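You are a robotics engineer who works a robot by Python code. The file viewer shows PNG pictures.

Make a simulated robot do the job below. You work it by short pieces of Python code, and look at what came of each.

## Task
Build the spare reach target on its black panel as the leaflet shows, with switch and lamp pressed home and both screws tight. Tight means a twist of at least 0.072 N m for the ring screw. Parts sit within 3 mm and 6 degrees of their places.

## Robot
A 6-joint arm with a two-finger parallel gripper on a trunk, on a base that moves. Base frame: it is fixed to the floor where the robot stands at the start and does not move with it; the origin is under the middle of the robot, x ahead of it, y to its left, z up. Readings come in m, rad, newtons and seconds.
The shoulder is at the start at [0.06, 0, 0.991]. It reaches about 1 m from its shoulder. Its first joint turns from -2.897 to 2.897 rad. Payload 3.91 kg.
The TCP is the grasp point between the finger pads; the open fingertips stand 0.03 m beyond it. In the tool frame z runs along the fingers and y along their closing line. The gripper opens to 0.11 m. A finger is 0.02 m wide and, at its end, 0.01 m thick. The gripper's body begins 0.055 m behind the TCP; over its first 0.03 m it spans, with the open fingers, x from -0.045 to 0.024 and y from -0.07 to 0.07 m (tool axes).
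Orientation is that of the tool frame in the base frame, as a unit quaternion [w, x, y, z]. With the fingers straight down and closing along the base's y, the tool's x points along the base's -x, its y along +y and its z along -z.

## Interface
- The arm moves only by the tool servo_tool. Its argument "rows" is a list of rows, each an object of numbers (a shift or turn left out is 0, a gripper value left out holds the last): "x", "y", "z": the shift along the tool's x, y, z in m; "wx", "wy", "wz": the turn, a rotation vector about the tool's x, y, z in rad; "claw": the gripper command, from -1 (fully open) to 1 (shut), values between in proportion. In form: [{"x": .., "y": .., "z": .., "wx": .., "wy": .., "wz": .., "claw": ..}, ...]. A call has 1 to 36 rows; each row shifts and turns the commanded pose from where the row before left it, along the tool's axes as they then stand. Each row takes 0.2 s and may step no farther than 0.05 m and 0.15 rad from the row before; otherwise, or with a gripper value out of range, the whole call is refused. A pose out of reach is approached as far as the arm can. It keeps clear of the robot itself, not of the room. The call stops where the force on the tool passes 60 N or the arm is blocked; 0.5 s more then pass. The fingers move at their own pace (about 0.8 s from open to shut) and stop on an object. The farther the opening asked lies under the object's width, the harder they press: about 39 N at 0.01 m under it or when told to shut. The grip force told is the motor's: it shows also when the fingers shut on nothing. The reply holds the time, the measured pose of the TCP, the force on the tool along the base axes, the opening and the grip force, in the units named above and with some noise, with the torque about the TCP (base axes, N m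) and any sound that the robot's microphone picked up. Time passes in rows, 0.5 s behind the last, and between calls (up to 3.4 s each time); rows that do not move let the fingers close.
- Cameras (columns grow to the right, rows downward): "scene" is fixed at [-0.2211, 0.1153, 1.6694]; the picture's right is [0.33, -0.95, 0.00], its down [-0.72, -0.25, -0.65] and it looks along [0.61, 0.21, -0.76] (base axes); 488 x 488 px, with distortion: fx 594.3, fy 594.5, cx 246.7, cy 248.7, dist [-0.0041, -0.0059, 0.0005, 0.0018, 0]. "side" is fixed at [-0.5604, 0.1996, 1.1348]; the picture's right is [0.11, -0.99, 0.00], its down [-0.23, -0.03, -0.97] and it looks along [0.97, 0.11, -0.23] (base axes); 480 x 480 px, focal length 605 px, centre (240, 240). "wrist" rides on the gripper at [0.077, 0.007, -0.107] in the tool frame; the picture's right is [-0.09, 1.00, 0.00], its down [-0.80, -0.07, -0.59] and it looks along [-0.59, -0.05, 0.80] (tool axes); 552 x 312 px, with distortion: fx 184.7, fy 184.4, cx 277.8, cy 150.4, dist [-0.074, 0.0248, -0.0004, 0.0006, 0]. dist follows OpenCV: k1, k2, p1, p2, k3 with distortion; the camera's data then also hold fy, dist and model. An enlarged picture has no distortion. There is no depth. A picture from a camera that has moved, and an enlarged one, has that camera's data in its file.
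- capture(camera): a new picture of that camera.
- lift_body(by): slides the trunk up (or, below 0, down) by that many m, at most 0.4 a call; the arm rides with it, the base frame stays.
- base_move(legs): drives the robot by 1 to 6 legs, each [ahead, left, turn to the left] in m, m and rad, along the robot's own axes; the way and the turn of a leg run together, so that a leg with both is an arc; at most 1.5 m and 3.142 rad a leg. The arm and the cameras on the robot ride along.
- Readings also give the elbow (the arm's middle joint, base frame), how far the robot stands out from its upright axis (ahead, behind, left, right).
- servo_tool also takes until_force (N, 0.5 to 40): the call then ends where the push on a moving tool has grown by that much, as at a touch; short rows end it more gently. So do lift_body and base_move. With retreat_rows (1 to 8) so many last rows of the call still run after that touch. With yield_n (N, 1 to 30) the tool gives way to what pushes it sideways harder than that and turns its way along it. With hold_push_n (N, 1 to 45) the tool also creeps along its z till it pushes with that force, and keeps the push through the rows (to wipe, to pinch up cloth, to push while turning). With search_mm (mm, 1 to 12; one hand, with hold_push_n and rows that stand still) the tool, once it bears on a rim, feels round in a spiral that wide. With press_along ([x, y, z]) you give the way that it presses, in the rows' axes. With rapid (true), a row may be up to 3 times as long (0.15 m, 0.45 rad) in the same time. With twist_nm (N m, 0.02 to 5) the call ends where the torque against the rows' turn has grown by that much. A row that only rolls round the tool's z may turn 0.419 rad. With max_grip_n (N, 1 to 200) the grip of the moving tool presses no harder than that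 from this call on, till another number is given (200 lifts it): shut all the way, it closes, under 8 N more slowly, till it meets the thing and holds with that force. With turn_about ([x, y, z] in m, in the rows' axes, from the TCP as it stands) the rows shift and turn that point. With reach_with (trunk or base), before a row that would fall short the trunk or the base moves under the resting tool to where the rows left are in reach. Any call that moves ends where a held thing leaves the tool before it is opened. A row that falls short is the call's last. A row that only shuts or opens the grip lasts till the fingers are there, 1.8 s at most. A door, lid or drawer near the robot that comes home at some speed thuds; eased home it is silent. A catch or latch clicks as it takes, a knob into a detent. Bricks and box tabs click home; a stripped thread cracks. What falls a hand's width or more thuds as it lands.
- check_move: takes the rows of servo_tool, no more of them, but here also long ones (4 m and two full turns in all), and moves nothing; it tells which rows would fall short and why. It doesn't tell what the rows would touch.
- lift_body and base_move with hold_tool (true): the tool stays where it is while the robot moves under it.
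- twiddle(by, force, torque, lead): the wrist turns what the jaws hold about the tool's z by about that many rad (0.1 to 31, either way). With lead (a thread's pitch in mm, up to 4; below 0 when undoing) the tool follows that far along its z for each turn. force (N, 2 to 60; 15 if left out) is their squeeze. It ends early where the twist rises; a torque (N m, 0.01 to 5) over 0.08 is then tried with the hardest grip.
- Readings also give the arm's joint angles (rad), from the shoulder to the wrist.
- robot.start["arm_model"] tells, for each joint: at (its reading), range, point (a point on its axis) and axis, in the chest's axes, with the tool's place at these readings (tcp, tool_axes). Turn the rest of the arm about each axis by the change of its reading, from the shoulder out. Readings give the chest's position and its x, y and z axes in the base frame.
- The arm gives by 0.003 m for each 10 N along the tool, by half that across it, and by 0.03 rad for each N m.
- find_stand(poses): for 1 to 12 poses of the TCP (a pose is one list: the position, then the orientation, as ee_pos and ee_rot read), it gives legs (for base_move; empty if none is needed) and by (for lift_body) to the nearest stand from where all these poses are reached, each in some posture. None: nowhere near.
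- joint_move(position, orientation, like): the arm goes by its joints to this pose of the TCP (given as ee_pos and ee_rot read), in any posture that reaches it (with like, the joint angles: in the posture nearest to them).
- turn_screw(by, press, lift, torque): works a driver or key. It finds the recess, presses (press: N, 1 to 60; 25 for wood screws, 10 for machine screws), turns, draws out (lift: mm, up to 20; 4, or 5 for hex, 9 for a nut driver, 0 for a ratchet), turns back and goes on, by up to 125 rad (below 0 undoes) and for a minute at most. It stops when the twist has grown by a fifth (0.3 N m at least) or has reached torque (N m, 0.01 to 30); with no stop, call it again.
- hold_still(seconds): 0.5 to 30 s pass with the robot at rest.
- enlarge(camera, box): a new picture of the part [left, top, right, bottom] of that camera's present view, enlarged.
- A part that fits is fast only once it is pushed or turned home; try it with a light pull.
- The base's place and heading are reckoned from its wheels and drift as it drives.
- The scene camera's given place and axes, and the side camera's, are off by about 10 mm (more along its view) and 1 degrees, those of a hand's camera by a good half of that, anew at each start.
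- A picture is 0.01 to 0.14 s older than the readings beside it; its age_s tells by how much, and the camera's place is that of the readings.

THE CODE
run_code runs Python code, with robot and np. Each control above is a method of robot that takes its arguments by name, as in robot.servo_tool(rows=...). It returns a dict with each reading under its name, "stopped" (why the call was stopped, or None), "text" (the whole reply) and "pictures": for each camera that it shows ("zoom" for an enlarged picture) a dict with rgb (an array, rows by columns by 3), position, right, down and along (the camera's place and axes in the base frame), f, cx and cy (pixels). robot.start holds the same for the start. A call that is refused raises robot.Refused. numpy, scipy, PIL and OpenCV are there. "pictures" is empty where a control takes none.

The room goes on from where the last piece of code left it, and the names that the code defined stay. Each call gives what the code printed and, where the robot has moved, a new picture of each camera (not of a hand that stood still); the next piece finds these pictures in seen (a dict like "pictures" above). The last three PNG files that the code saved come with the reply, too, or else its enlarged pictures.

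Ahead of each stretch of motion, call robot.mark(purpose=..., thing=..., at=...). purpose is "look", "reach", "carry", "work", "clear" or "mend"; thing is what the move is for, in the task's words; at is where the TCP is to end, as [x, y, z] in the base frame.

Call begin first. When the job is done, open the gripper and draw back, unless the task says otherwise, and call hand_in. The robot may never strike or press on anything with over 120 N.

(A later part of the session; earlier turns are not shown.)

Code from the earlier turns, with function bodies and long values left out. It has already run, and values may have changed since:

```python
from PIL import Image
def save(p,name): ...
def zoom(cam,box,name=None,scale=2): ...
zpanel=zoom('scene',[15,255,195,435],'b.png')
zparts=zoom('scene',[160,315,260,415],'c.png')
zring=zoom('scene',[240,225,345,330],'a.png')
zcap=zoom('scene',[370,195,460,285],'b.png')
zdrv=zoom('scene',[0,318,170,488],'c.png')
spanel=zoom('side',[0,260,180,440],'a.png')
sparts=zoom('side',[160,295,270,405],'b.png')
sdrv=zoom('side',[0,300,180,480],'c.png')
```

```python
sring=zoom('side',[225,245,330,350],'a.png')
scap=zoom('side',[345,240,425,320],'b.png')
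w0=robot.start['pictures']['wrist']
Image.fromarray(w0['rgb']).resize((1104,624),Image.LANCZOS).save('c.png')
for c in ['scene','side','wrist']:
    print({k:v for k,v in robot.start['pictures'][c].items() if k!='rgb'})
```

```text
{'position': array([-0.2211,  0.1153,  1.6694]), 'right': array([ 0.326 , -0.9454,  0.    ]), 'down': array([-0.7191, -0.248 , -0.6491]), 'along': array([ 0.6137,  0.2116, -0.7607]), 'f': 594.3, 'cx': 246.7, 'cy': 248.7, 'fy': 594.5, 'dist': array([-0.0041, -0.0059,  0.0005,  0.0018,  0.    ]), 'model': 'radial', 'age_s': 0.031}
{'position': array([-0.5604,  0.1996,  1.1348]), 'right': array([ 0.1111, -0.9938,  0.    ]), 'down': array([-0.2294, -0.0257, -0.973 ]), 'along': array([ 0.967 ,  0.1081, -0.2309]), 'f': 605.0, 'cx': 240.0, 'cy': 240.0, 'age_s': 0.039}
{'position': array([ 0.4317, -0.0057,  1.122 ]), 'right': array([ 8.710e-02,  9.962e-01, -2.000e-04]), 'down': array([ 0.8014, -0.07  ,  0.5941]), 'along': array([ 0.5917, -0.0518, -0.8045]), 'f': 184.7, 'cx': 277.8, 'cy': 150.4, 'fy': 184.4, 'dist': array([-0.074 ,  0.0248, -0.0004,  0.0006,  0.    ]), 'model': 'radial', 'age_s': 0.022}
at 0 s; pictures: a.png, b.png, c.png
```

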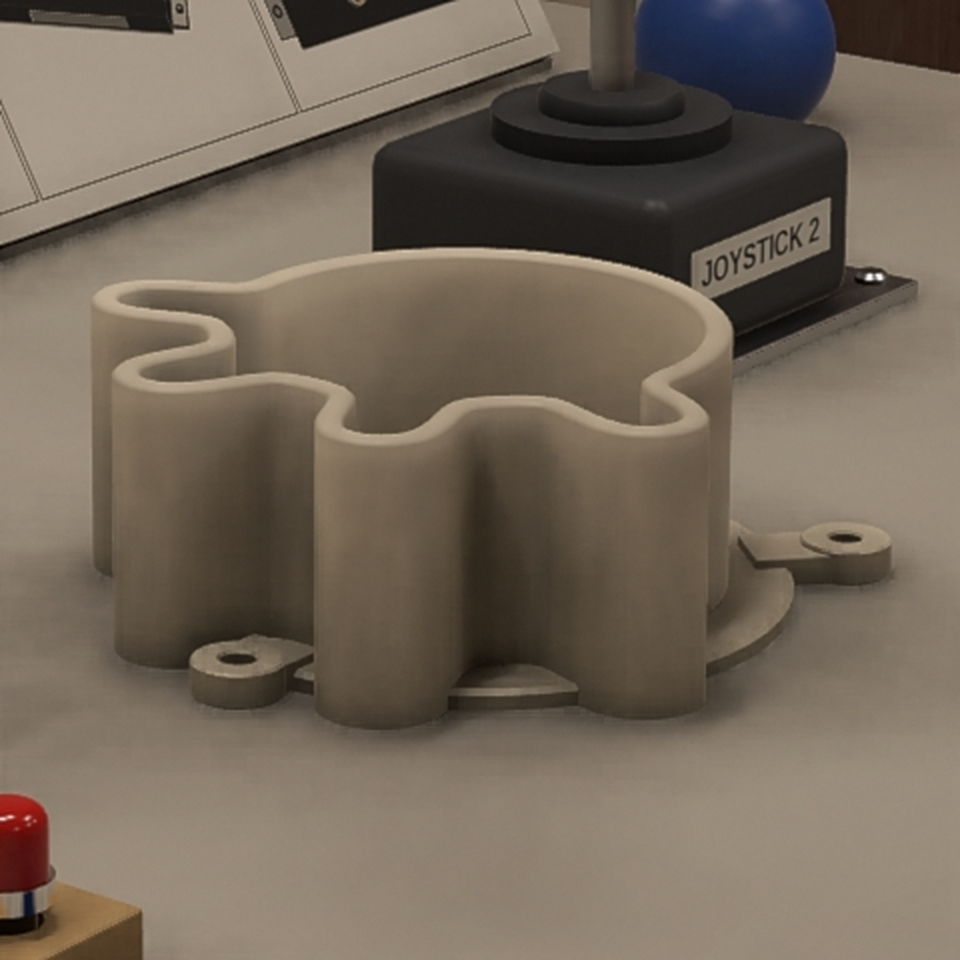

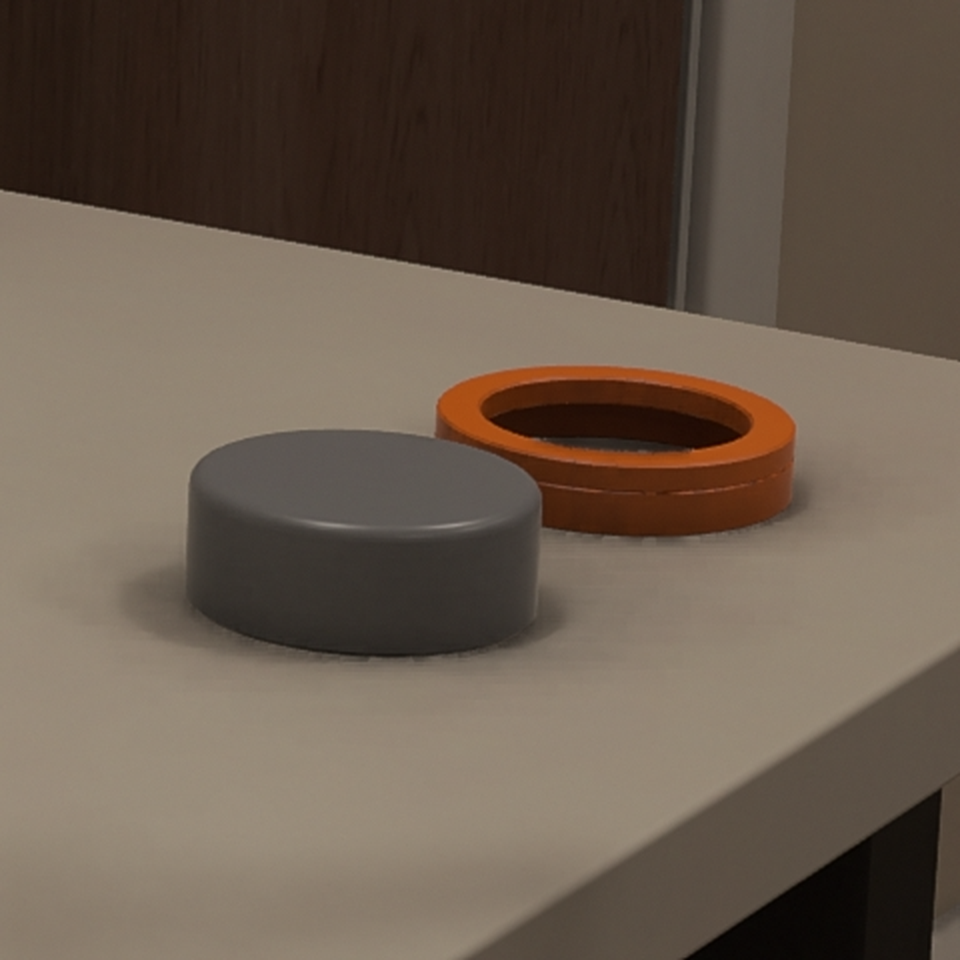

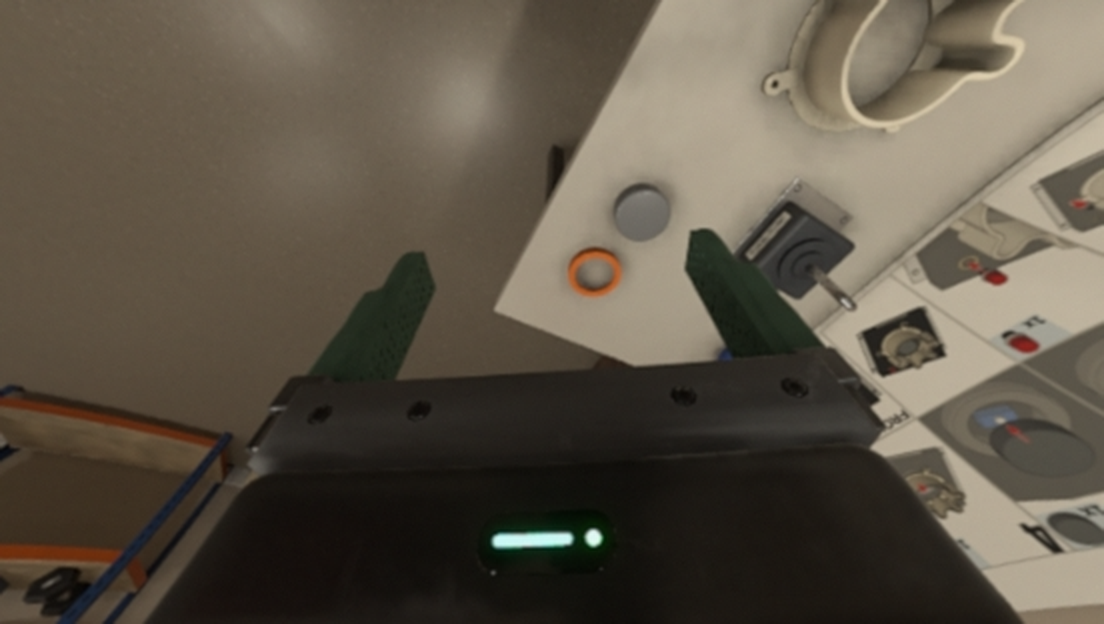

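```python
import cv2
from scipy.spatial.transform import Rotation as Rot
from scipy.optimize import least_squares
np.set_printoptions(precision=4,suppress=True,linewidth=150)
def camR(p):
    R=np.array([p['right'],p['down'],p['along']]).T
    U,S,Vt=np.linalg.svd(R); return U@Vt
def nrm(p,uv,s=2):
    u,v=uv[0]/s,uv[1]/s
    if 'dist' in p and p['dist'] is not None:
        K=np.array([[p['f'],0,p['cx']],[0,p.get('fy',p['f']),p['cy']],[0,0,1]])
        q=cv2.undistortPoints(np.array([[[u,v]]],float),K,np.array(p['dist'],float))[0,0]
        return np.array([q[0],q[1],1])
    return np.array([(u-p['cx'])/p['f'],(v-p['cy'])/p.get('fy',p['f']),1])
def ray(p,uv,s=2):
    d=camR(p)@nrm(p,uv,s); return np.array(p['position']),d/np.linalg.norm(d)
def tri(rays):
    A=np.zeros((3,3));b=np.zeros(3)
    for o,d in rays:
        M=np.eye(3)-np.outer(d,d);A+=M;b+=M@o
    X=np.linalg.solve(A,b)
    return X,[np.linalg.norm(np.cross(X-o,d)) for o,d in rays]
def onz(r,z):
    o,d=r; return o+d*(z-o[2])/d[2]
F={
'sock':(zpanel,(507,174),spanel,(407,309)),
'insA':(zpanel,(670,297),spanel,(617,353)),
'insB':(zpanel,(526,636),spanel,(501,543)),
'pin':(zpanel,(301,324),spanel,(190,368)),
'pc1':(zpanel,(557,84),spanel,(451,266)),
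'pc2':(zpanel,(891,472),spanel,(908,421)),
'pc3':(zpanel,(366,822),spanel,(326,671)),
'fl3':(zpanel,(325,865),spanel,(251,776)),
'fl2':(zpanel,(920,463),spanel,(927,472)),
'scr1':(zparts,(200,670),sparts,(185,567)),
'scr2':(zparts,(421,513),sparts,(387,471)),
'lamp':(zparts,(632,335),sparts,(572,330)),
'btn':(zparts,(824,581),sparts,(816,505)),
'rk1':(zparts,(88,696),sparts,(58,645)),
'rk2':(zparts,(182,808),sparts,(186,692)),
'rk3':(zparts,(764,390),sparts,(703,432)),
'rk2b':(zparts,(190,849),sparts,(187,782)),
'sw1':(zparts,(765,528),sparts,(738,495)),
'sw2':(zparts,(915,572),sparts,(906,502)),
'sw3':(zparts,(888,647),sparts,(899,541)),
'sw4':(zparts,(735,600),sparts,(726,535)),
'sw3b':(zparts,(887,690),sparts,(897,629)),
'earP':(zring,(215,657),sring,(238,658)),
'ear2':(zring,(855,498),sring,(845,537)),
'cap':(zcap,(347,550),scap,(365,480)),
'orange':(zcap,(664,371),scap,(616,414)),
'tip':(zdrv,(921,750),sdrv,(905,606)),
'neck':(zdrv,(538,855),sdrv,(448,702)),
}
P0={}
for k,(a,ua,b,ub) in F.items():
    X,e=tri([ray(a,ua),ray(b,ub)]);P0[k]=X;print(k,X,np.round(e[0]*2000,1))
```

```text
sock [0.3166 0.5655 0.7915] 9.2
insA [0.2887 0.4913 0.7915] 8.2
insB [0.1612 0.4795 0.7909] 6.1
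pin [0.2329 0.5938 0.8045] 8.5
pc1 [0.3582 0.5677 0.7901] 9.8
pc2 [0.2512 0.3966 0.7902] 7.2
pc3 [0.0917 0.4961 0.79  ] 5.6
fl3 [0.0837 0.5118 0.7666] 4.3
fl2 [0.2698 0.3962 0.7672] 7.7
scr1 [0.1793 0.3646 0.7911] 5.8
scr2 [0.2185 0.3402 0.7912] 6.6
lamp [0.2574 0.3158 0.8008] 7.2
btn [0.2331 0.2725 0.7823] 7.0
rk1 [0.1739 0.3837 0.7796] 6.0
rk2 [0.1602 0.3607 0.7796] 5.8
rk3 [0.266  0.2948 0.78  ] 7.5
rk2b [0.1601 0.3608 0.7648] 5.5
sw1 [0.2405 0.2859 0.7801] 6.8
sw2 [0.2409 0.2586 0.7801] 7.3
sw3 [0.2261 0.2586 0.7798] 7.1
sw4 [0.2263 0.2863 0.7794] 6.7
sw3b [0.226  0.2587 0.7645] 7.0
earP [0.4038 0.2935 0.7718] 10.0
ear2 [0.4842 0.1815 0.7718] 11.4
cap [0.5964 0.069  0.7861] 13.7
orange [0.6672 0.0195 0.778 ] 14.9
tip [0.0762 0.3567 0.7695] 4.3
neck [0.0154 0.4386 0.7765] 4.0
at 0 s; pictures: none, as the robot has not moved
```

```python
sg0=zoom('side',[355,85,455,185],'a.png')
zg0=zoom('scene',[405,130,485,210],'b.png')
wg0=zoom('wrist',[140,60,440,230],'c.png')
print({k:v for k,v in wg0.items() if k!='rgb'},wg0['rgb'].shape)
for i in range(4):
    r=robot.capture(camera='wrist'); print(r['text'], r['pictures']['wrist']['position'], r['pictures']['wrist']['along'])
print(r.keys())
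```

```text
{'position': array([ 0.4317, -0.0057,  1.122 ]), 'right': array([ 0.0871,  0.9962, -0.0002]), 'down': array([ 0.8014, -0.07  ,  0.5941]), 'along': array([ 0.5917, -0.0518, -0.8045]), 'f': 323.4, 'cx': 253.1, 'cy': 167.0, 'age_s': 0.022} (315, 552, 3)
taken [ 0.4317 -0.0057  1.122 ] [ 0.5917 -0.0518 -0.8045]
taken [ 0.4317 -0.0057  1.122 ] [ 0.5917 -0.0518 -0.8045]
taken [ 0.4317 -0.0057  1.122 ] [ 0.5917 -0.0518 -0.8045]
taken [ 0.4317 -0.0057  1.122 ] [ 0.5917 -0.0518 -0.8045]
dict_keys(['stopped', 'text', 'taken', 'pictures'])
at 0 s; pictures: a.png, b.png, c.png
```

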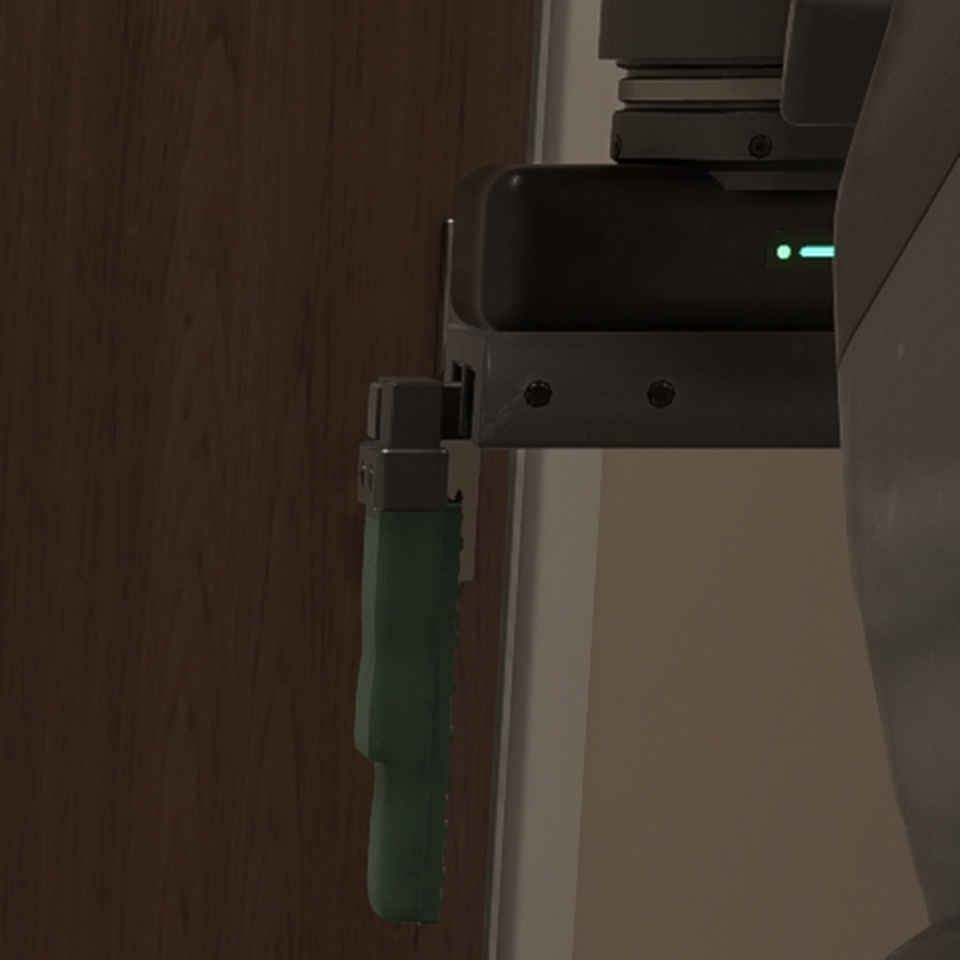

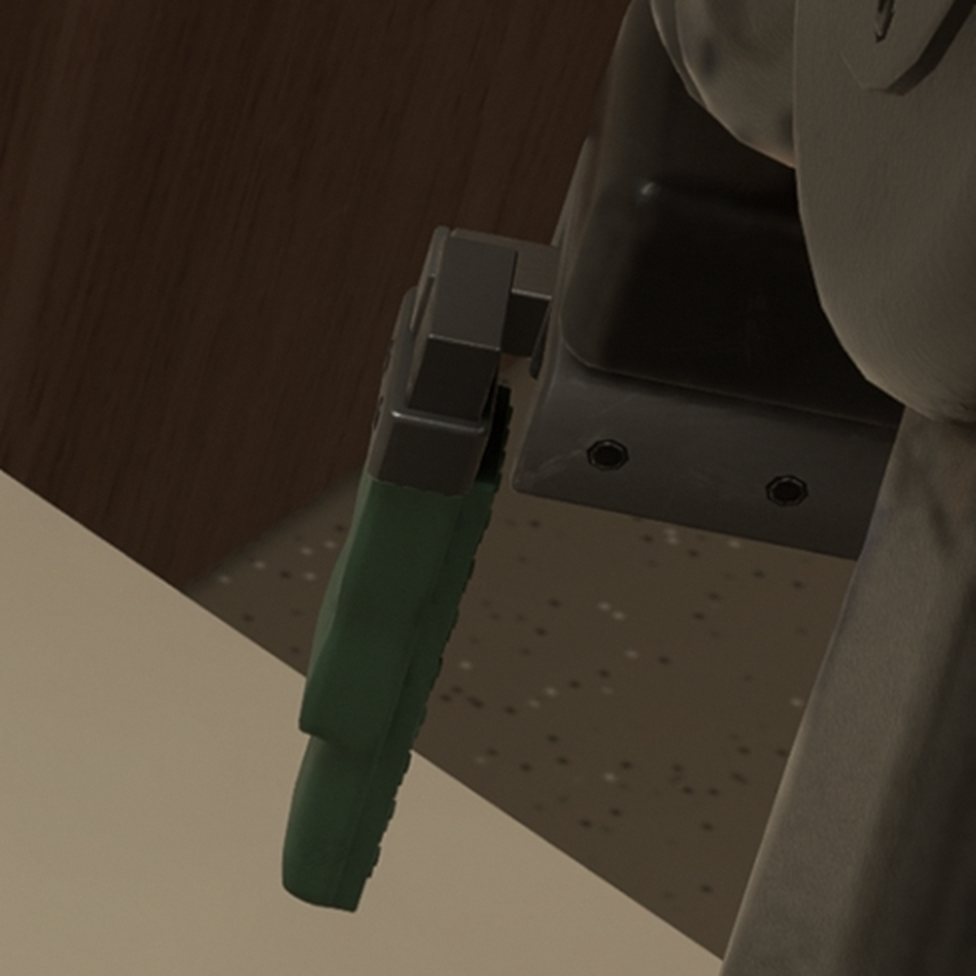

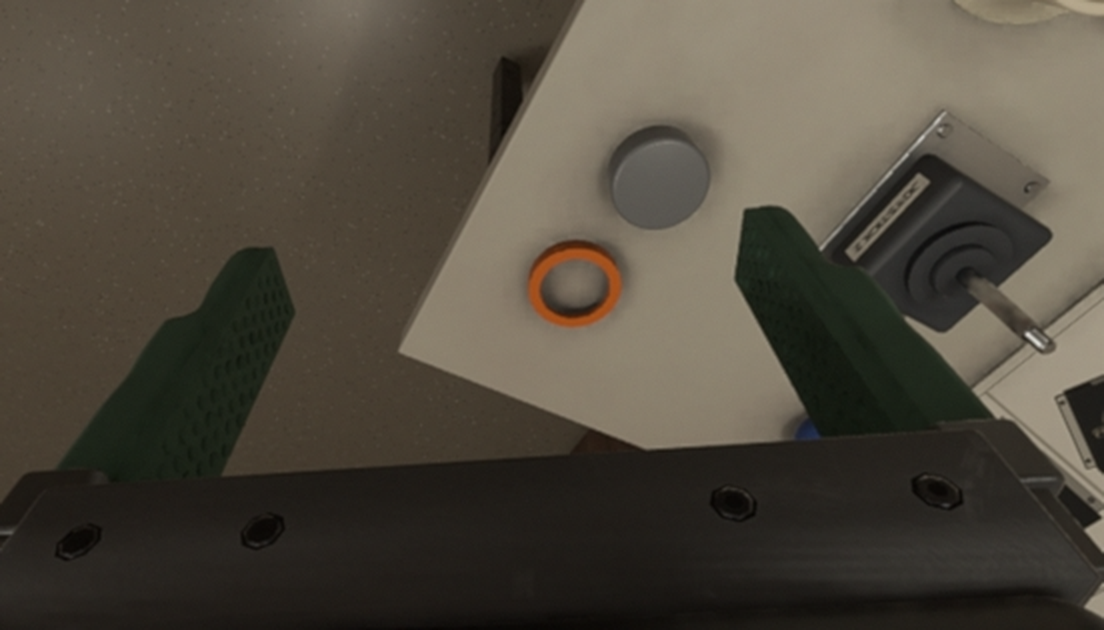

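```python
import time, pickle
t0=time.time()
p=zoom('wrist',[276,78,368,130]); print(time.time()-t0,{k:v for k,v in p.items() if k!='rgb'},p['rgb'].shape)
p=zoom('wrist',[460,0,552,52]); print(time.time()-t0,{k:v for k,v in p.items() if k!='rgb'},p['rgb'].shape)
p=zoom('scene',[0,400,82,482]); print(time.time()-t0,{k:v for k,v in p.items() if k!='rgb'},p['rgb'].shape)
p=zoom('side',[0,400,80,480]); print(time.time()-t0,{k:v for k,v in p.items() if k!='rgb'},p['rgb'].shape)
p=zoom('side',[200,200,280,280]); print(time.time()-t0,{k:v for k,v in p.items() if k!='rgb'},p['rgb'].shape)
```

```text
0.6527688503265381 {'position': array([ 0.4317, -0.0057,  1.122 ]), 'right': array([ 0.0871,  0.9962, -0.0002]), 'down': array([ 0.8014, -0.07  ,  0.5941]), 'along': array([ 0.5917, -0.0518, -0.8045]), 'f': 1078.5, 'cx': 11.1, 'cy': 434.0, 'age_s': 0.022} (315, 552, 3)
1.0751018524169922 {'position': array([ 0.4317, -0.0057,  1.122 ]), 'right': array([ 0.0871,  0.9962, -0.0002]), 'down': array([ 0.8014, -0.07  ,  0.5941]), 'along': array([ 0.5917, -0.0518, -0.8045]), 'f': 1003.2, 'cx': -1005.7, 'cy': 860.9, 'age_s': 0.022} (315, 552, 3)
1.6273071765899658 {'position': array([-0.2211,  0.1153,  1.6694]), 'right': array([ 0.326 , -0.9454,  0.    ]), 'down': array([-0.7191, -0.248 , -0.6491]), 'along': array([ 0.6137,  0.2116, -0.7607]), 'f': 3505.0, 'cx': 1461.5, 'cy': -892.1, 'age_s': 0.031} (488, 488, 3)
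2.019521713256836 {'position': array([-0.5604,  0.1996,  1.1348]), 'right': array([ 0.1111, -0.9938,  0.    ]), 'down': array([-0.2294, -0.0257, -0.973 ]), 'along': array([ 0.967 ,  0.1081, -0.2309]), 'f': 3629.7, 'cx': 1440.0, 'cy': -960.0, 'age_s': 0.039} (480, 480, 3)
2.459852457046509 {'position': array([-0.5604,  0.1996,  1.1348]), 'right': array([ 0.1111, -0.9938,  0.    ]), 'down': array([-0.2294, -0.0257, -0.973 ]), 'along': array([ 0.967 ,  0.1081, -0.2309]), 'f': 3629.7, 'cx': 240.0, 'cy': 240.0, 'age_s': 0.039} (480, 480, 3)
at 0 s; pictures: 030_zoom.png, 031_zoom.png, 032_zoom.png
```

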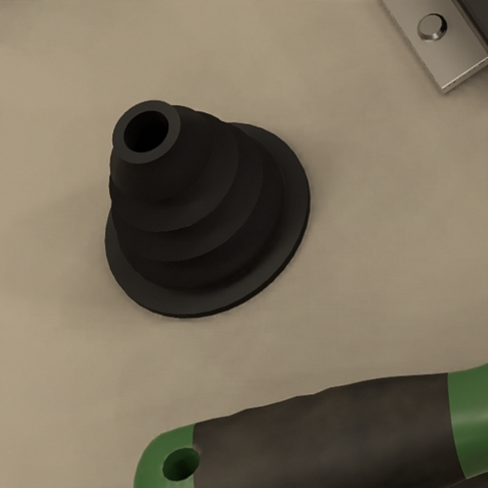

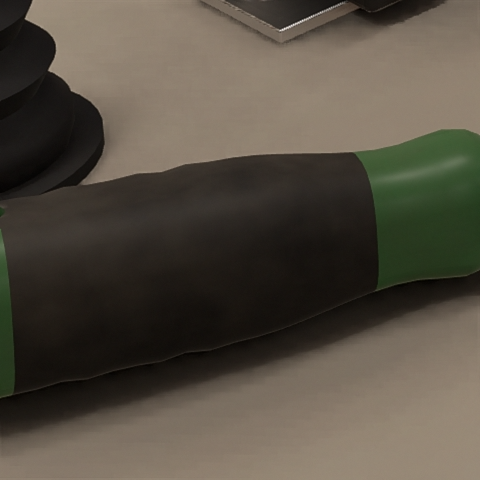

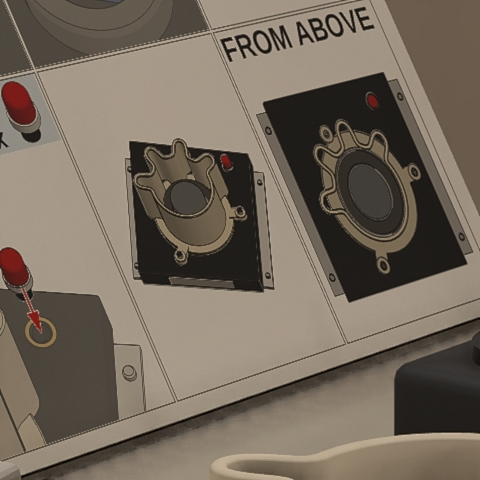

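```python
from PIL import ImageDraw
V={}
SZ={'scene':(488,488),'side':(480,480),'wrist':(552,312)}
TS={'scene':(82,82),'side':(80,80),'wrist':(92,52)}
def grab(name,cam,region=None,rd=None):
    W,H=SZ[cam];tw,th=TS[cam]
    l,t,r,b=region or (0,0,W,H)
    l=max(0,min(l,W-tw));t=max(0,min(t,H-th));r=min(W,max(r,l+tw));b=min(H,max(b,t+th))
    nx=int(np.ceil((r-l-tw)/(tw-4)))+1;ny=int(np.ceil((b-t-th)/(th-4)))+1
    tiles=[]
    for y in np.linspace(t,b-th,ny):
        for x in np.linspace(l,r-tw,nx):
            tiles.append(zoom(cam,[int(x),int(y),int(x)+tw,int(y)+th]))
    if name in V: V[name]['tiles']+=tiles
    else:
        full=robot.capture(camera=cam)['pictures'][cam]
        V[name]=dict(cam=cam,tiles=tiles,full=full,R=camR(full),p=np.array(full['position']),rd=rd)
    return V[name]
COR={'scene':np.zeros(6),'side':np.zeros(6),'wrist':np.zeros(6)}
VC={}
def pose(name,cor=None,vc=None):
    v=V[name];c=(cor or COR)[v['cam']]
    R=v['R']@Rot.from_rotvec(c[3:]).as_matrix();p=v['p']+v['R']@c[:3]
    d=(VC if vc is None else vc).get(name)
    if d is not None:
        R=Rot.from_rotvec(d[3:]).as_matrix()@R;p=p+d[:3]
    return R,p
def sample(name,xn,yn):
    v=V[name];f=v['full']
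    if 'dist' in f:
        k1,k2,p1,p2,k3=f['dist'];r2=xn*xn+yn*yn;g=1+k1*r2+k2*r2*r2
        xd=xn*g+2*p1*xn*yn+p2*(r2+2*xn*xn);yd=yn*g+p1*(r2+2*yn*yn)+2*p2*xn*yn
    else: xd,yd=xn,yn
    out=cv2.remap(np.asarray(f['rgb'],np.uint8),(xd*f['f']+f['cx']-.5).astype('f4'),(yd*f.get('fy',f['f'])+f['cy']-.5).astype('f4'),cv2.INTER_CUBIC)
    best=np.zeros(xn.shape)
    for t in v['tiles']:
        h,w=t['rgb'].shape[:2]
        u=xn*t['f']+t['cx']-.5;vv=yn*t['f']+t['cy']-.5
        m=np.minimum(np.minimum(u,w-1-u),np.minimum(vv,h-1-vv))
        k=m>best
        if k.any():
            im=cv2.remap(np.asarray(t['rgb'],np.uint8),u.astype('f4'),vv.astype('f4'),cv2.INTER_CUBIC,borderMode=cv2.BORDER_REPLICATE)
            out[k]=im[k];best[k]=m[k]
    return out
def proj(name,X,cor=None,vc=None):
    R,p=pose(name,cor,vc);q=(np.asarray(X)-p)@R
    return q[...,:2]/q[...,2:]
class Crop:
    """virtual camera looking at X; keeps H: crop pixel -> camera-frame direction"""
    def __init__(s,name,X,half=0.02,n=320,plane=False,gain=1.0,yaw=0):
        s.name=name;s.n=n;R,p=pose(name);X=np.asarray(X,float)
        if plane:
            e1=np.array([np.cos(yaw),np.sin(yaw),0]);e2=np.array([np.sin(yaw),-np.cos(yaw),0])
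        else:
            a=(X-p)/np.linalg.norm(X-p);e1=R[:,0]-a*(a@R[:,0]);e1/=np.linalg.norm(e1);e2=np.cross(a,e1)
        k=2*half/n
        s.H=R.T@np.array([e1*k,e2*k,X-p-half*e1-half*e2]).T
        u,v=np.meshgrid(np.arange(n)+.5,np.arange(n)+.5)
        d=np.stack([u,v,np.ones_like(u)],-1)@s.H.T
        s.raw=sample(name,d[...,0]/d[...,2],d[...,1]/d[...,2])
        s.im=(255*np.clip(s.raw/255.,0,1)**(1/gain)).astype('uint8')
    def nr(s,uv):
        uv=np.asarray(uv,float);d=np.concatenate([uv,np.ones(uv.shape[:-1]+(1,))],-1)@s.H.T;return d[...,:2]/d[...,2:]
    def px(s,X):
        q=proj(s.name,X);d=np.concatenate([q,np.ones(q.shape[:-1]+(1,))],-1)@np.linalg.inv(s.H).T;return d[...,:2]/d[...,2:]
    def ray(s,uv): return vray(s.name,s.nr(uv))
    def dots(s,X,col=(0,255,0)):
        for u,v in np.atleast_2d(s.px(X)):
            if 0<=u<s.n and 0<=v<s.n: s.im[int(v),int(u)]=col
        return s
    def cross(s,X,col=(0,255,0),r=4):
        for u,v in np.atleast_2d(s.px(X)):
            if abs(u)<1e4 and abs(v)<1e4: cv2.drawMarker(s.im,(int(u),int(v)),col,cv2.MARKER_CROSS,2*r,1)
        return s
def vray(name,q):
    R,p=pose(name);d=R@np.array([q[0],q[1],1]);return p,d/np.linalg.norm(d)
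def sheet(crops,fn,cols=3,labels=None):
    n=crops[0].n;rows=(len(crops)+cols-1)//cols
    S=Image.new('RGB',(min(cols,len(crops))*n,rows*n));D=ImageDraw.Draw(S)
    for i,c in enumerate(crops):
        S.paste(Image.fromarray(c.im),((i%cols)*n,(i//cols)*n))
        D.text(((i%cols)*n+3,(i//cols)*n+3),f"{i} {c.name} "+(labels[i] if labels else ''),fill=(0,255,255))
    S.save(fn)
t0=time.time()
grab('sc0','scene',(0,130,488,488),robot.start);grab('sd0','side',(0,225,450,480),robot.start);grab('sd0','side',(370,100,450,180))
grab('w0','wrist',(140,0,552,230),robot.start)
print(time.time()-t0)
cs=[Crop('sc0',[0.35,0.33,0.765],0.36,1000,True)];sheet(cs,'a.png')
cs=[Crop('w0',[0.58,0.18,0.765],0.22,1000,True)];sheet(cs,'b.png')
T0=np.array(robot.start['ee_pos'])
cf=[Crop('w0',T0+[0,s*0.055,-0.03],0.025,500,gain=1.8) for s in (-1,1)]
for c,s in zip(cf,(-1,1)): c.cross([T0+[x,s*y,-0.03] for x in(-.01,.01) for y in (.055,.065)],(255,0,0))
sheet(cf,'c.png')
```

```text
38.00146842002869
at 0 s; pictures: a.png, b.png, c.png
```

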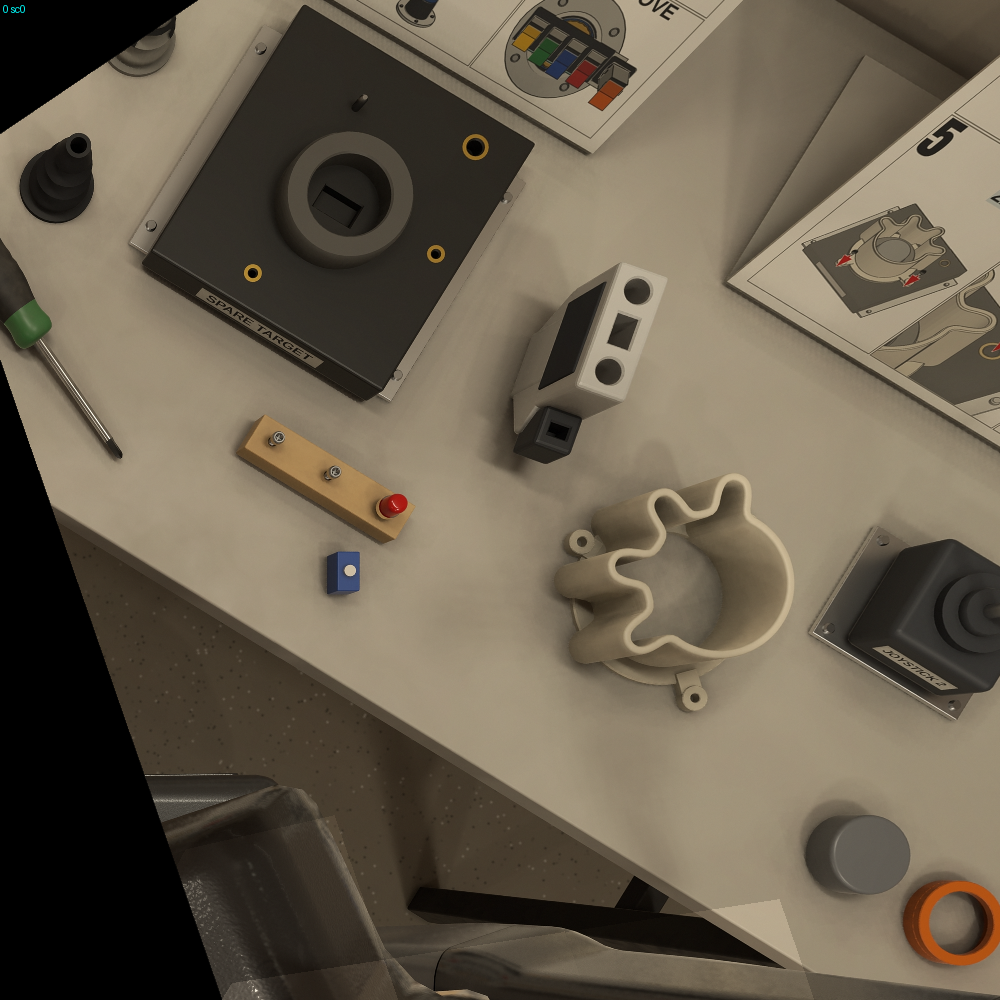

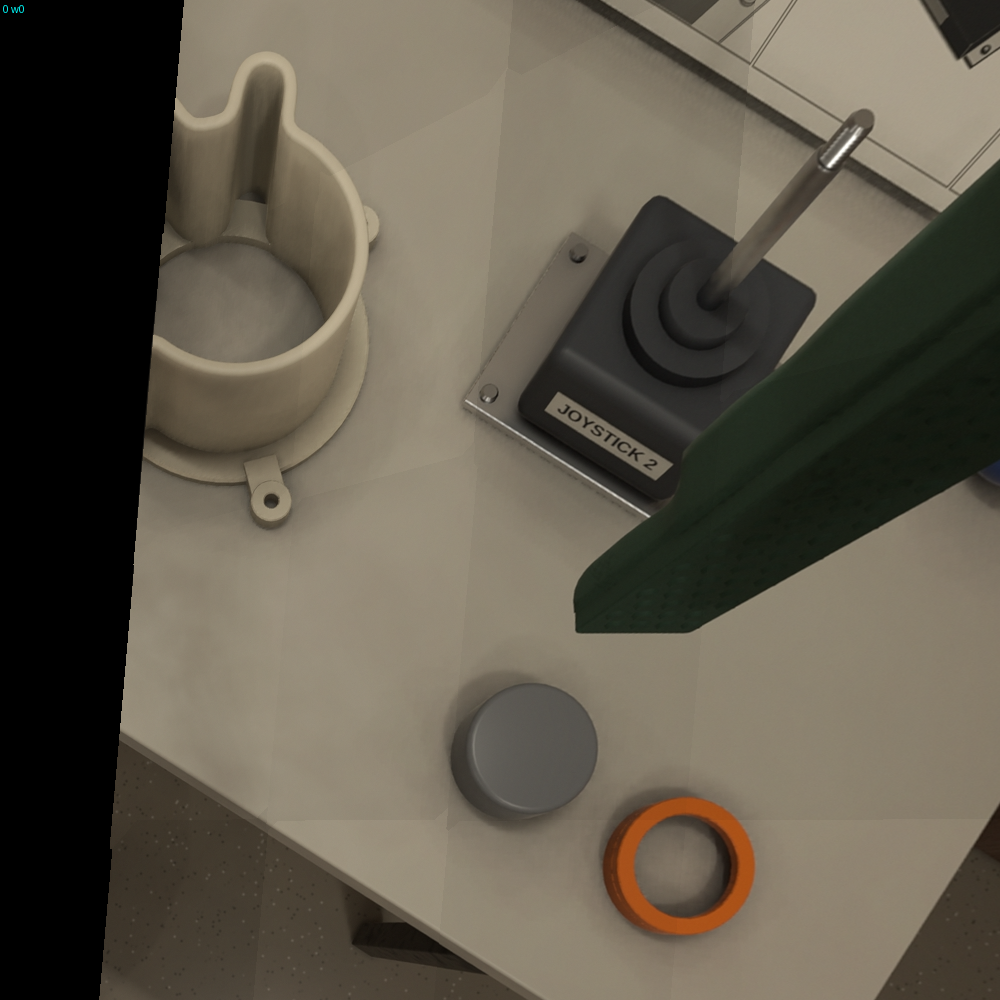

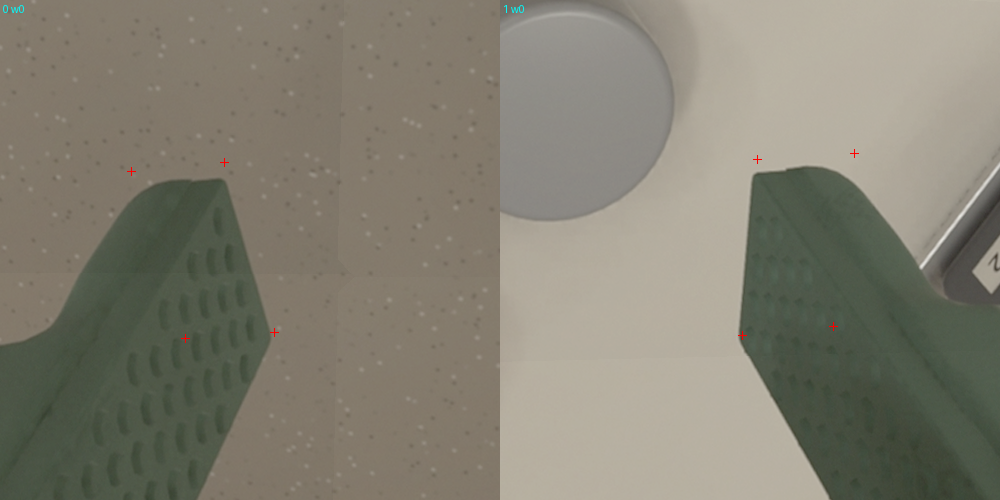

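```python
R0=np.diag([-1.,1,-1])
def Ryaw(deg): return Rot.from_euler('z',deg,degrees=True).as_matrix()@R0
def q2R(q): return Rot.from_quat([q[1],q[2],q[3],q[0]]).as_matrix()
def R2q(R):
    q=Rot.from_matrix(R).as_quat();return [q[3],q[0],q[1],q[2]]
def yawof(R): return np.degrees(np.arctan2(-R[0,1],R[1,1]))
def claw(o): return float(np.clip(1-2*o/0.11,-1,1))
LOG=[robot.start]
CUR=dict(p=np.array(robot.start['ee_pos']),R=q2R(robot.start['ee_rot']))
def torows(poses,p=None,R=None):
    p=CUR['p'] if p is None else p;R=CUR['R'] if R is None else R;rows=[]
    for pn,Rn in poses:
        d=R.T@(pn-p);w=Rot.from_matrix(R.T@Rn).as_rotvec()
        rows.append(dict(zip(['x','y','z','wx','wy','wz'],[float(a) for a in (*d,*w)])));p,R=pn,Rn
    return rows
def path(pts,yaw=None,step=0.04,rstep=0.13,turn=(0,1),rnd=0.04,dyaw=None,nmin=2):
    """polyline from CUR through pts with rounded corners and eased speed"""
    P=[CUR['p']]+[np.array(q,float) for q in pts];D=[P[0]]
    for i in range(1,len(P)-1):
        a,b,c=P[i-1],P[i],P[i+1];la,lc=np.linalg.norm(a-b),np.linalg.norm(c-b)
        A=b+(a-b)/la*min(rnd,la*.5);C=b+(c-b)/lc*min(rnd,lc*.5)
        D+=[(1-t)**2*A+2*t*(1-t)*b+t*t*C for t in np.linspace(0,1,12)]
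    D=np.array(D+[P[-1]]);S=np.r_[0,np.cumsum(np.linalg.norm(np.diff(D,axis=0),axis=1))]+np.arange(len(D))*1e-12;L=S[-1]
    y0=yawof(CUR['R']);dy=0 if yaw is None else (yaw-y0+180)%360-180
    if dyaw is not None: dy=dyaw
    tilt=Rot.from_matrix(CUR['R']@Ryaw(y0).T).as_rotvec()
    for n in range(nmin,200):
        v=np.minimum(1,np.minimum(np.arange(n)+.7,np.arange(n)[::-1]+.5)/2.2);s=np.cumsum(v)/v.sum()
        u=np.clip((s-turn[0])/(turn[1]-turn[0]),0,1)
        poses=[(np.array([np.interp(a*L,S,D[:,k]) for k in range(3)]),Rot.from_rotvec(tilt*(1-b)).as_matrix()@Ryaw(y0+dy*b)) for a,b in zip(s,u)]
        rows=torows(poses)
        if all(np.linalg.norm([r['x'],r['y'],r['z']])<=step and np.linalg.norm([r['wx'],r['wy'],r['wz']])<=rstep for r in rows): break
    return rows,poses
def note(r,show=True):
    LOG.append(r)
    if show: print(' | '.join(l for l in r['text'].split('\n') if not l.startswith(('elbow','stands','chest axes','trunk'))))
    return r
def go(pts,yaw=None,op=None,op_at=0,kw={},**k):
    rows,poses=path(pts,yaw,**k)
    if op is not None: rows[min(op_at,len(rows)-1)]['claw']=claw(op)
    r=robot.servo_tool(rows=rows,**kw);note(r)
    if r['stopped']: CUR.update(p=np.array(r['ee_pos']),R=q2R(r['ee_rot']))
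    else: CUR.update(p=poses[-1][0],R=poses[-1][1])
    print('rows',len(rows),'cmd',poses[-1][0],'err mm',1000*(np.array(r['ee_pos'])-poses[-1][0]),'rot err',Rot.from_matrix(q2R(r['ee_rot'])@poses[-1][1].T).as_rotvec())
    return r
print(robot.find_stand(poses=[[0.233,0.272,0.80]+R2q(Ryaw(90)),[0.225,0.532,0.82]+R2q(Ryaw(148)),[0.596,0.069,0.80]+R2q(Ryaw(58)),[0.46,0.26,0.82]+R2q(Ryaw(60)),[0.316,0.565,0.82]+R2q(Ryaw(58))])['text'])
rows,poses=path([[0.36,0.19,0.975],[0.233,0.272,0.91]],90,rnd=0.2)
c=robot.check_move(rows=rows);print(len(rows),c['text'])
```

```text
legs: []
by: 0.0
15 every row is in reach
at 0 s; pictures: scene, wrist, side
```

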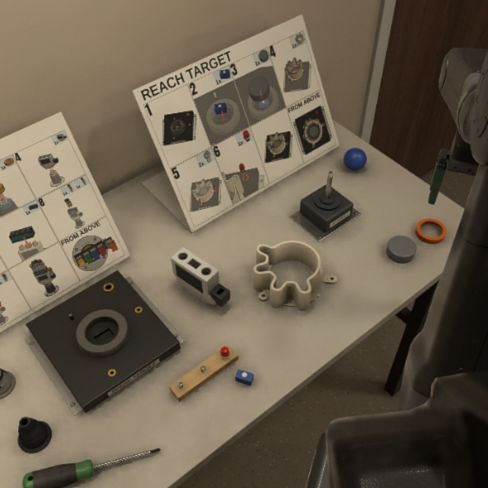

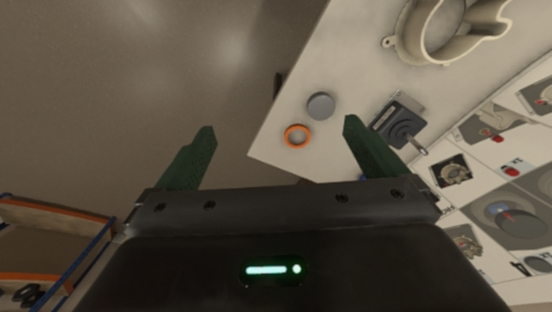

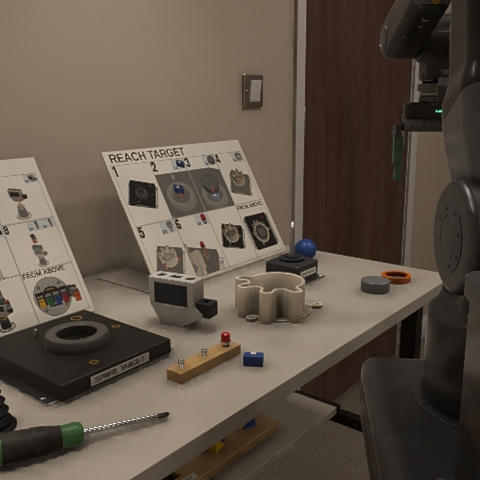

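```python
robot.mark(purpose='reach',thing='switch',at=[0.233,0.272,0.80])
r=go([[0.36,0.19,0.975],[0.233,0.272,0.89]],90,op=0.04,op_at=4,rnd=0.2)
print(r['pictures'].keys())
grab('w1','wrist',(92,0,552,190),r)
sheet([Crop('w1',[0.24,0.33,0.775],0.2,1000,True)],'a.png')
print(V['w1']['p'],q2R(r['ee_rot']).T@(V['w1']['p']-r['ee_pos']))
```

```text
t: 4.1 | ee_pos: [0.2328, 0.272, 0.8903] | ee_rot: [0.001, -0.705, 0.709, 0.0] | ft_force: [-0.4, 0.2, -0.1] | ft_torque: [0.03, -0.03, 0.04] | opening: 0.0401 | grasp_force: 0.0 | joint angles: [-1.21, 0.405, 0.0, 2.049, 0.0, 0.686, -0.356] | joints allow a turn about the tool's z of: [3.316, -2.618] | robot x, y, heading: [0.0007, 0.0015, 0.001] | chest position: [-0.0001, -0.0001, 0.9911]
rows 15 cmd [0.233 0.272 0.89 ] err mm [-0.2  0.   0.3] rot err [ 0.0014 -0.0014 -0.0057]
dict_keys([])
[0.2243 0.1929 0.9967] [ 0.079   0.0079 -0.1065]
at 4 s; pictures: scene, wrist, side, a.png
```

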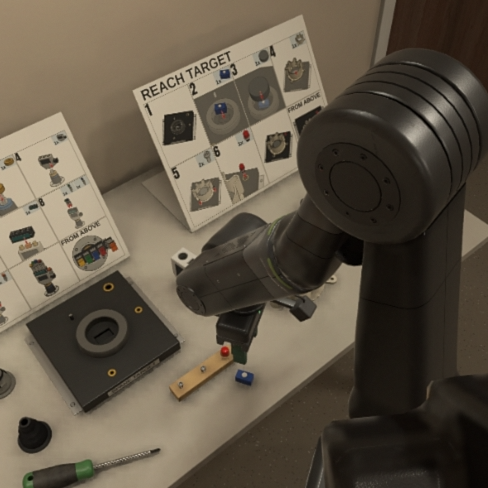

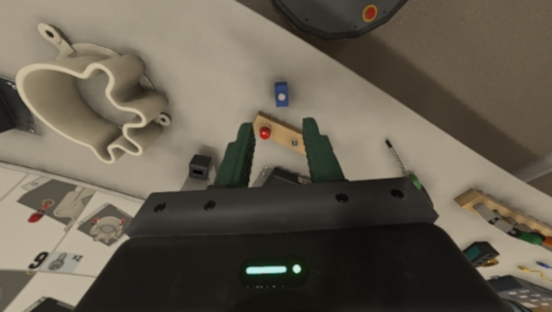

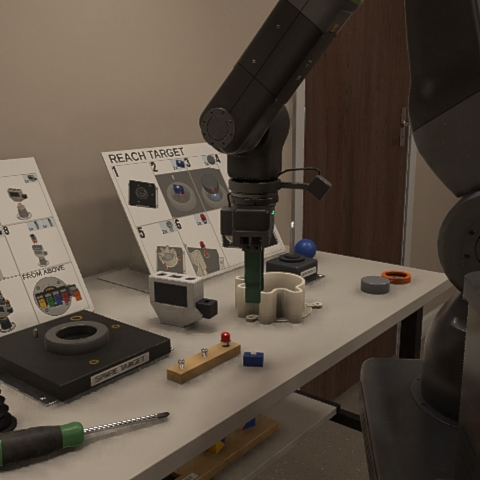

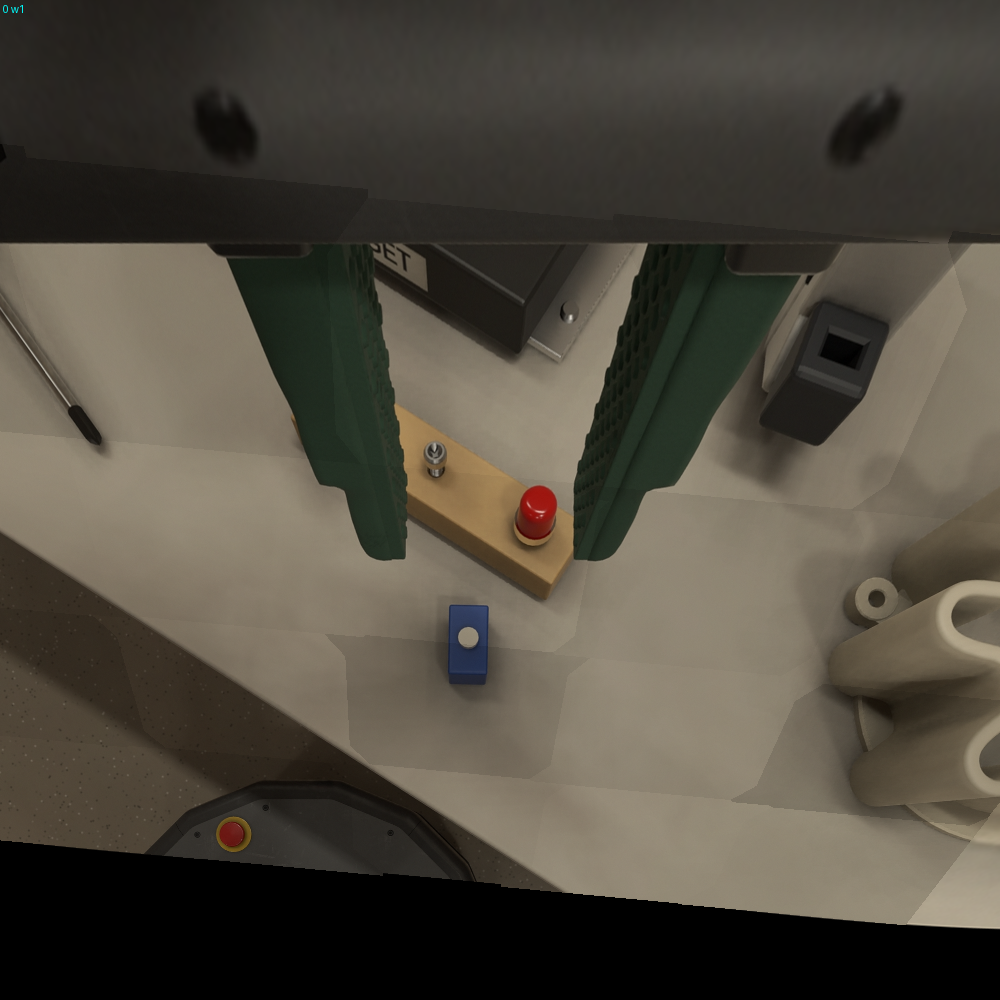

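```python
grab('w1','wrist',(0,0,96,150))
grab('sc1','scene',(195,290,277,400),r);grab('sd1','side',(215,240,295,375),r)
P=dict(P0)
P['jb1']=np.array([0.585,0.233,0.769]);P['jb2']=np.array([0.623,0.296,0.769]);P['pb2']=np.array([0.274,0.417,0.769]);P['pb3']=np.array([0.098,0.525,0.769]);P['pb1']=np.array([0.353,0.544,0.769]);P['pb4']=np.array([0.176,0.652,0.769])
def show(items,fn,half=0.018,n=250,cols=4,**k):
    cs=[Crop(v,P[f] if isinstance(f,str) else f,half,n,**k) for v,f in items];sheet(cs,fn,cols,[f if isinstance(f,str) else '' for v,f in items]);
    for c,(v,f) in zip(cs,items): c.f=f
    return cs
cA=show([('sc0',f) for f in ['btn','scr1','scr2','earP','ear2','jb1','jb2','pb2','pb3','sock','insA','insB','tip','pb1','pb4','pin']],'a.png')
cB=show([('sd0',f) for f in ['btn','scr1','scr2','earP','ear2','pb3','sock','insA','insB','tip','pin','fl2']],'b.png')
cC=show([('w1',f) for f in ['btn','scr2','earP','ear2','jb1','jb2','pb2','tip']]+[('w0',f) for f in ['ear2','jb1','jb2']],'c.png')
```

```text
at 4 s; pictures: a.png, b.png, c.png
```

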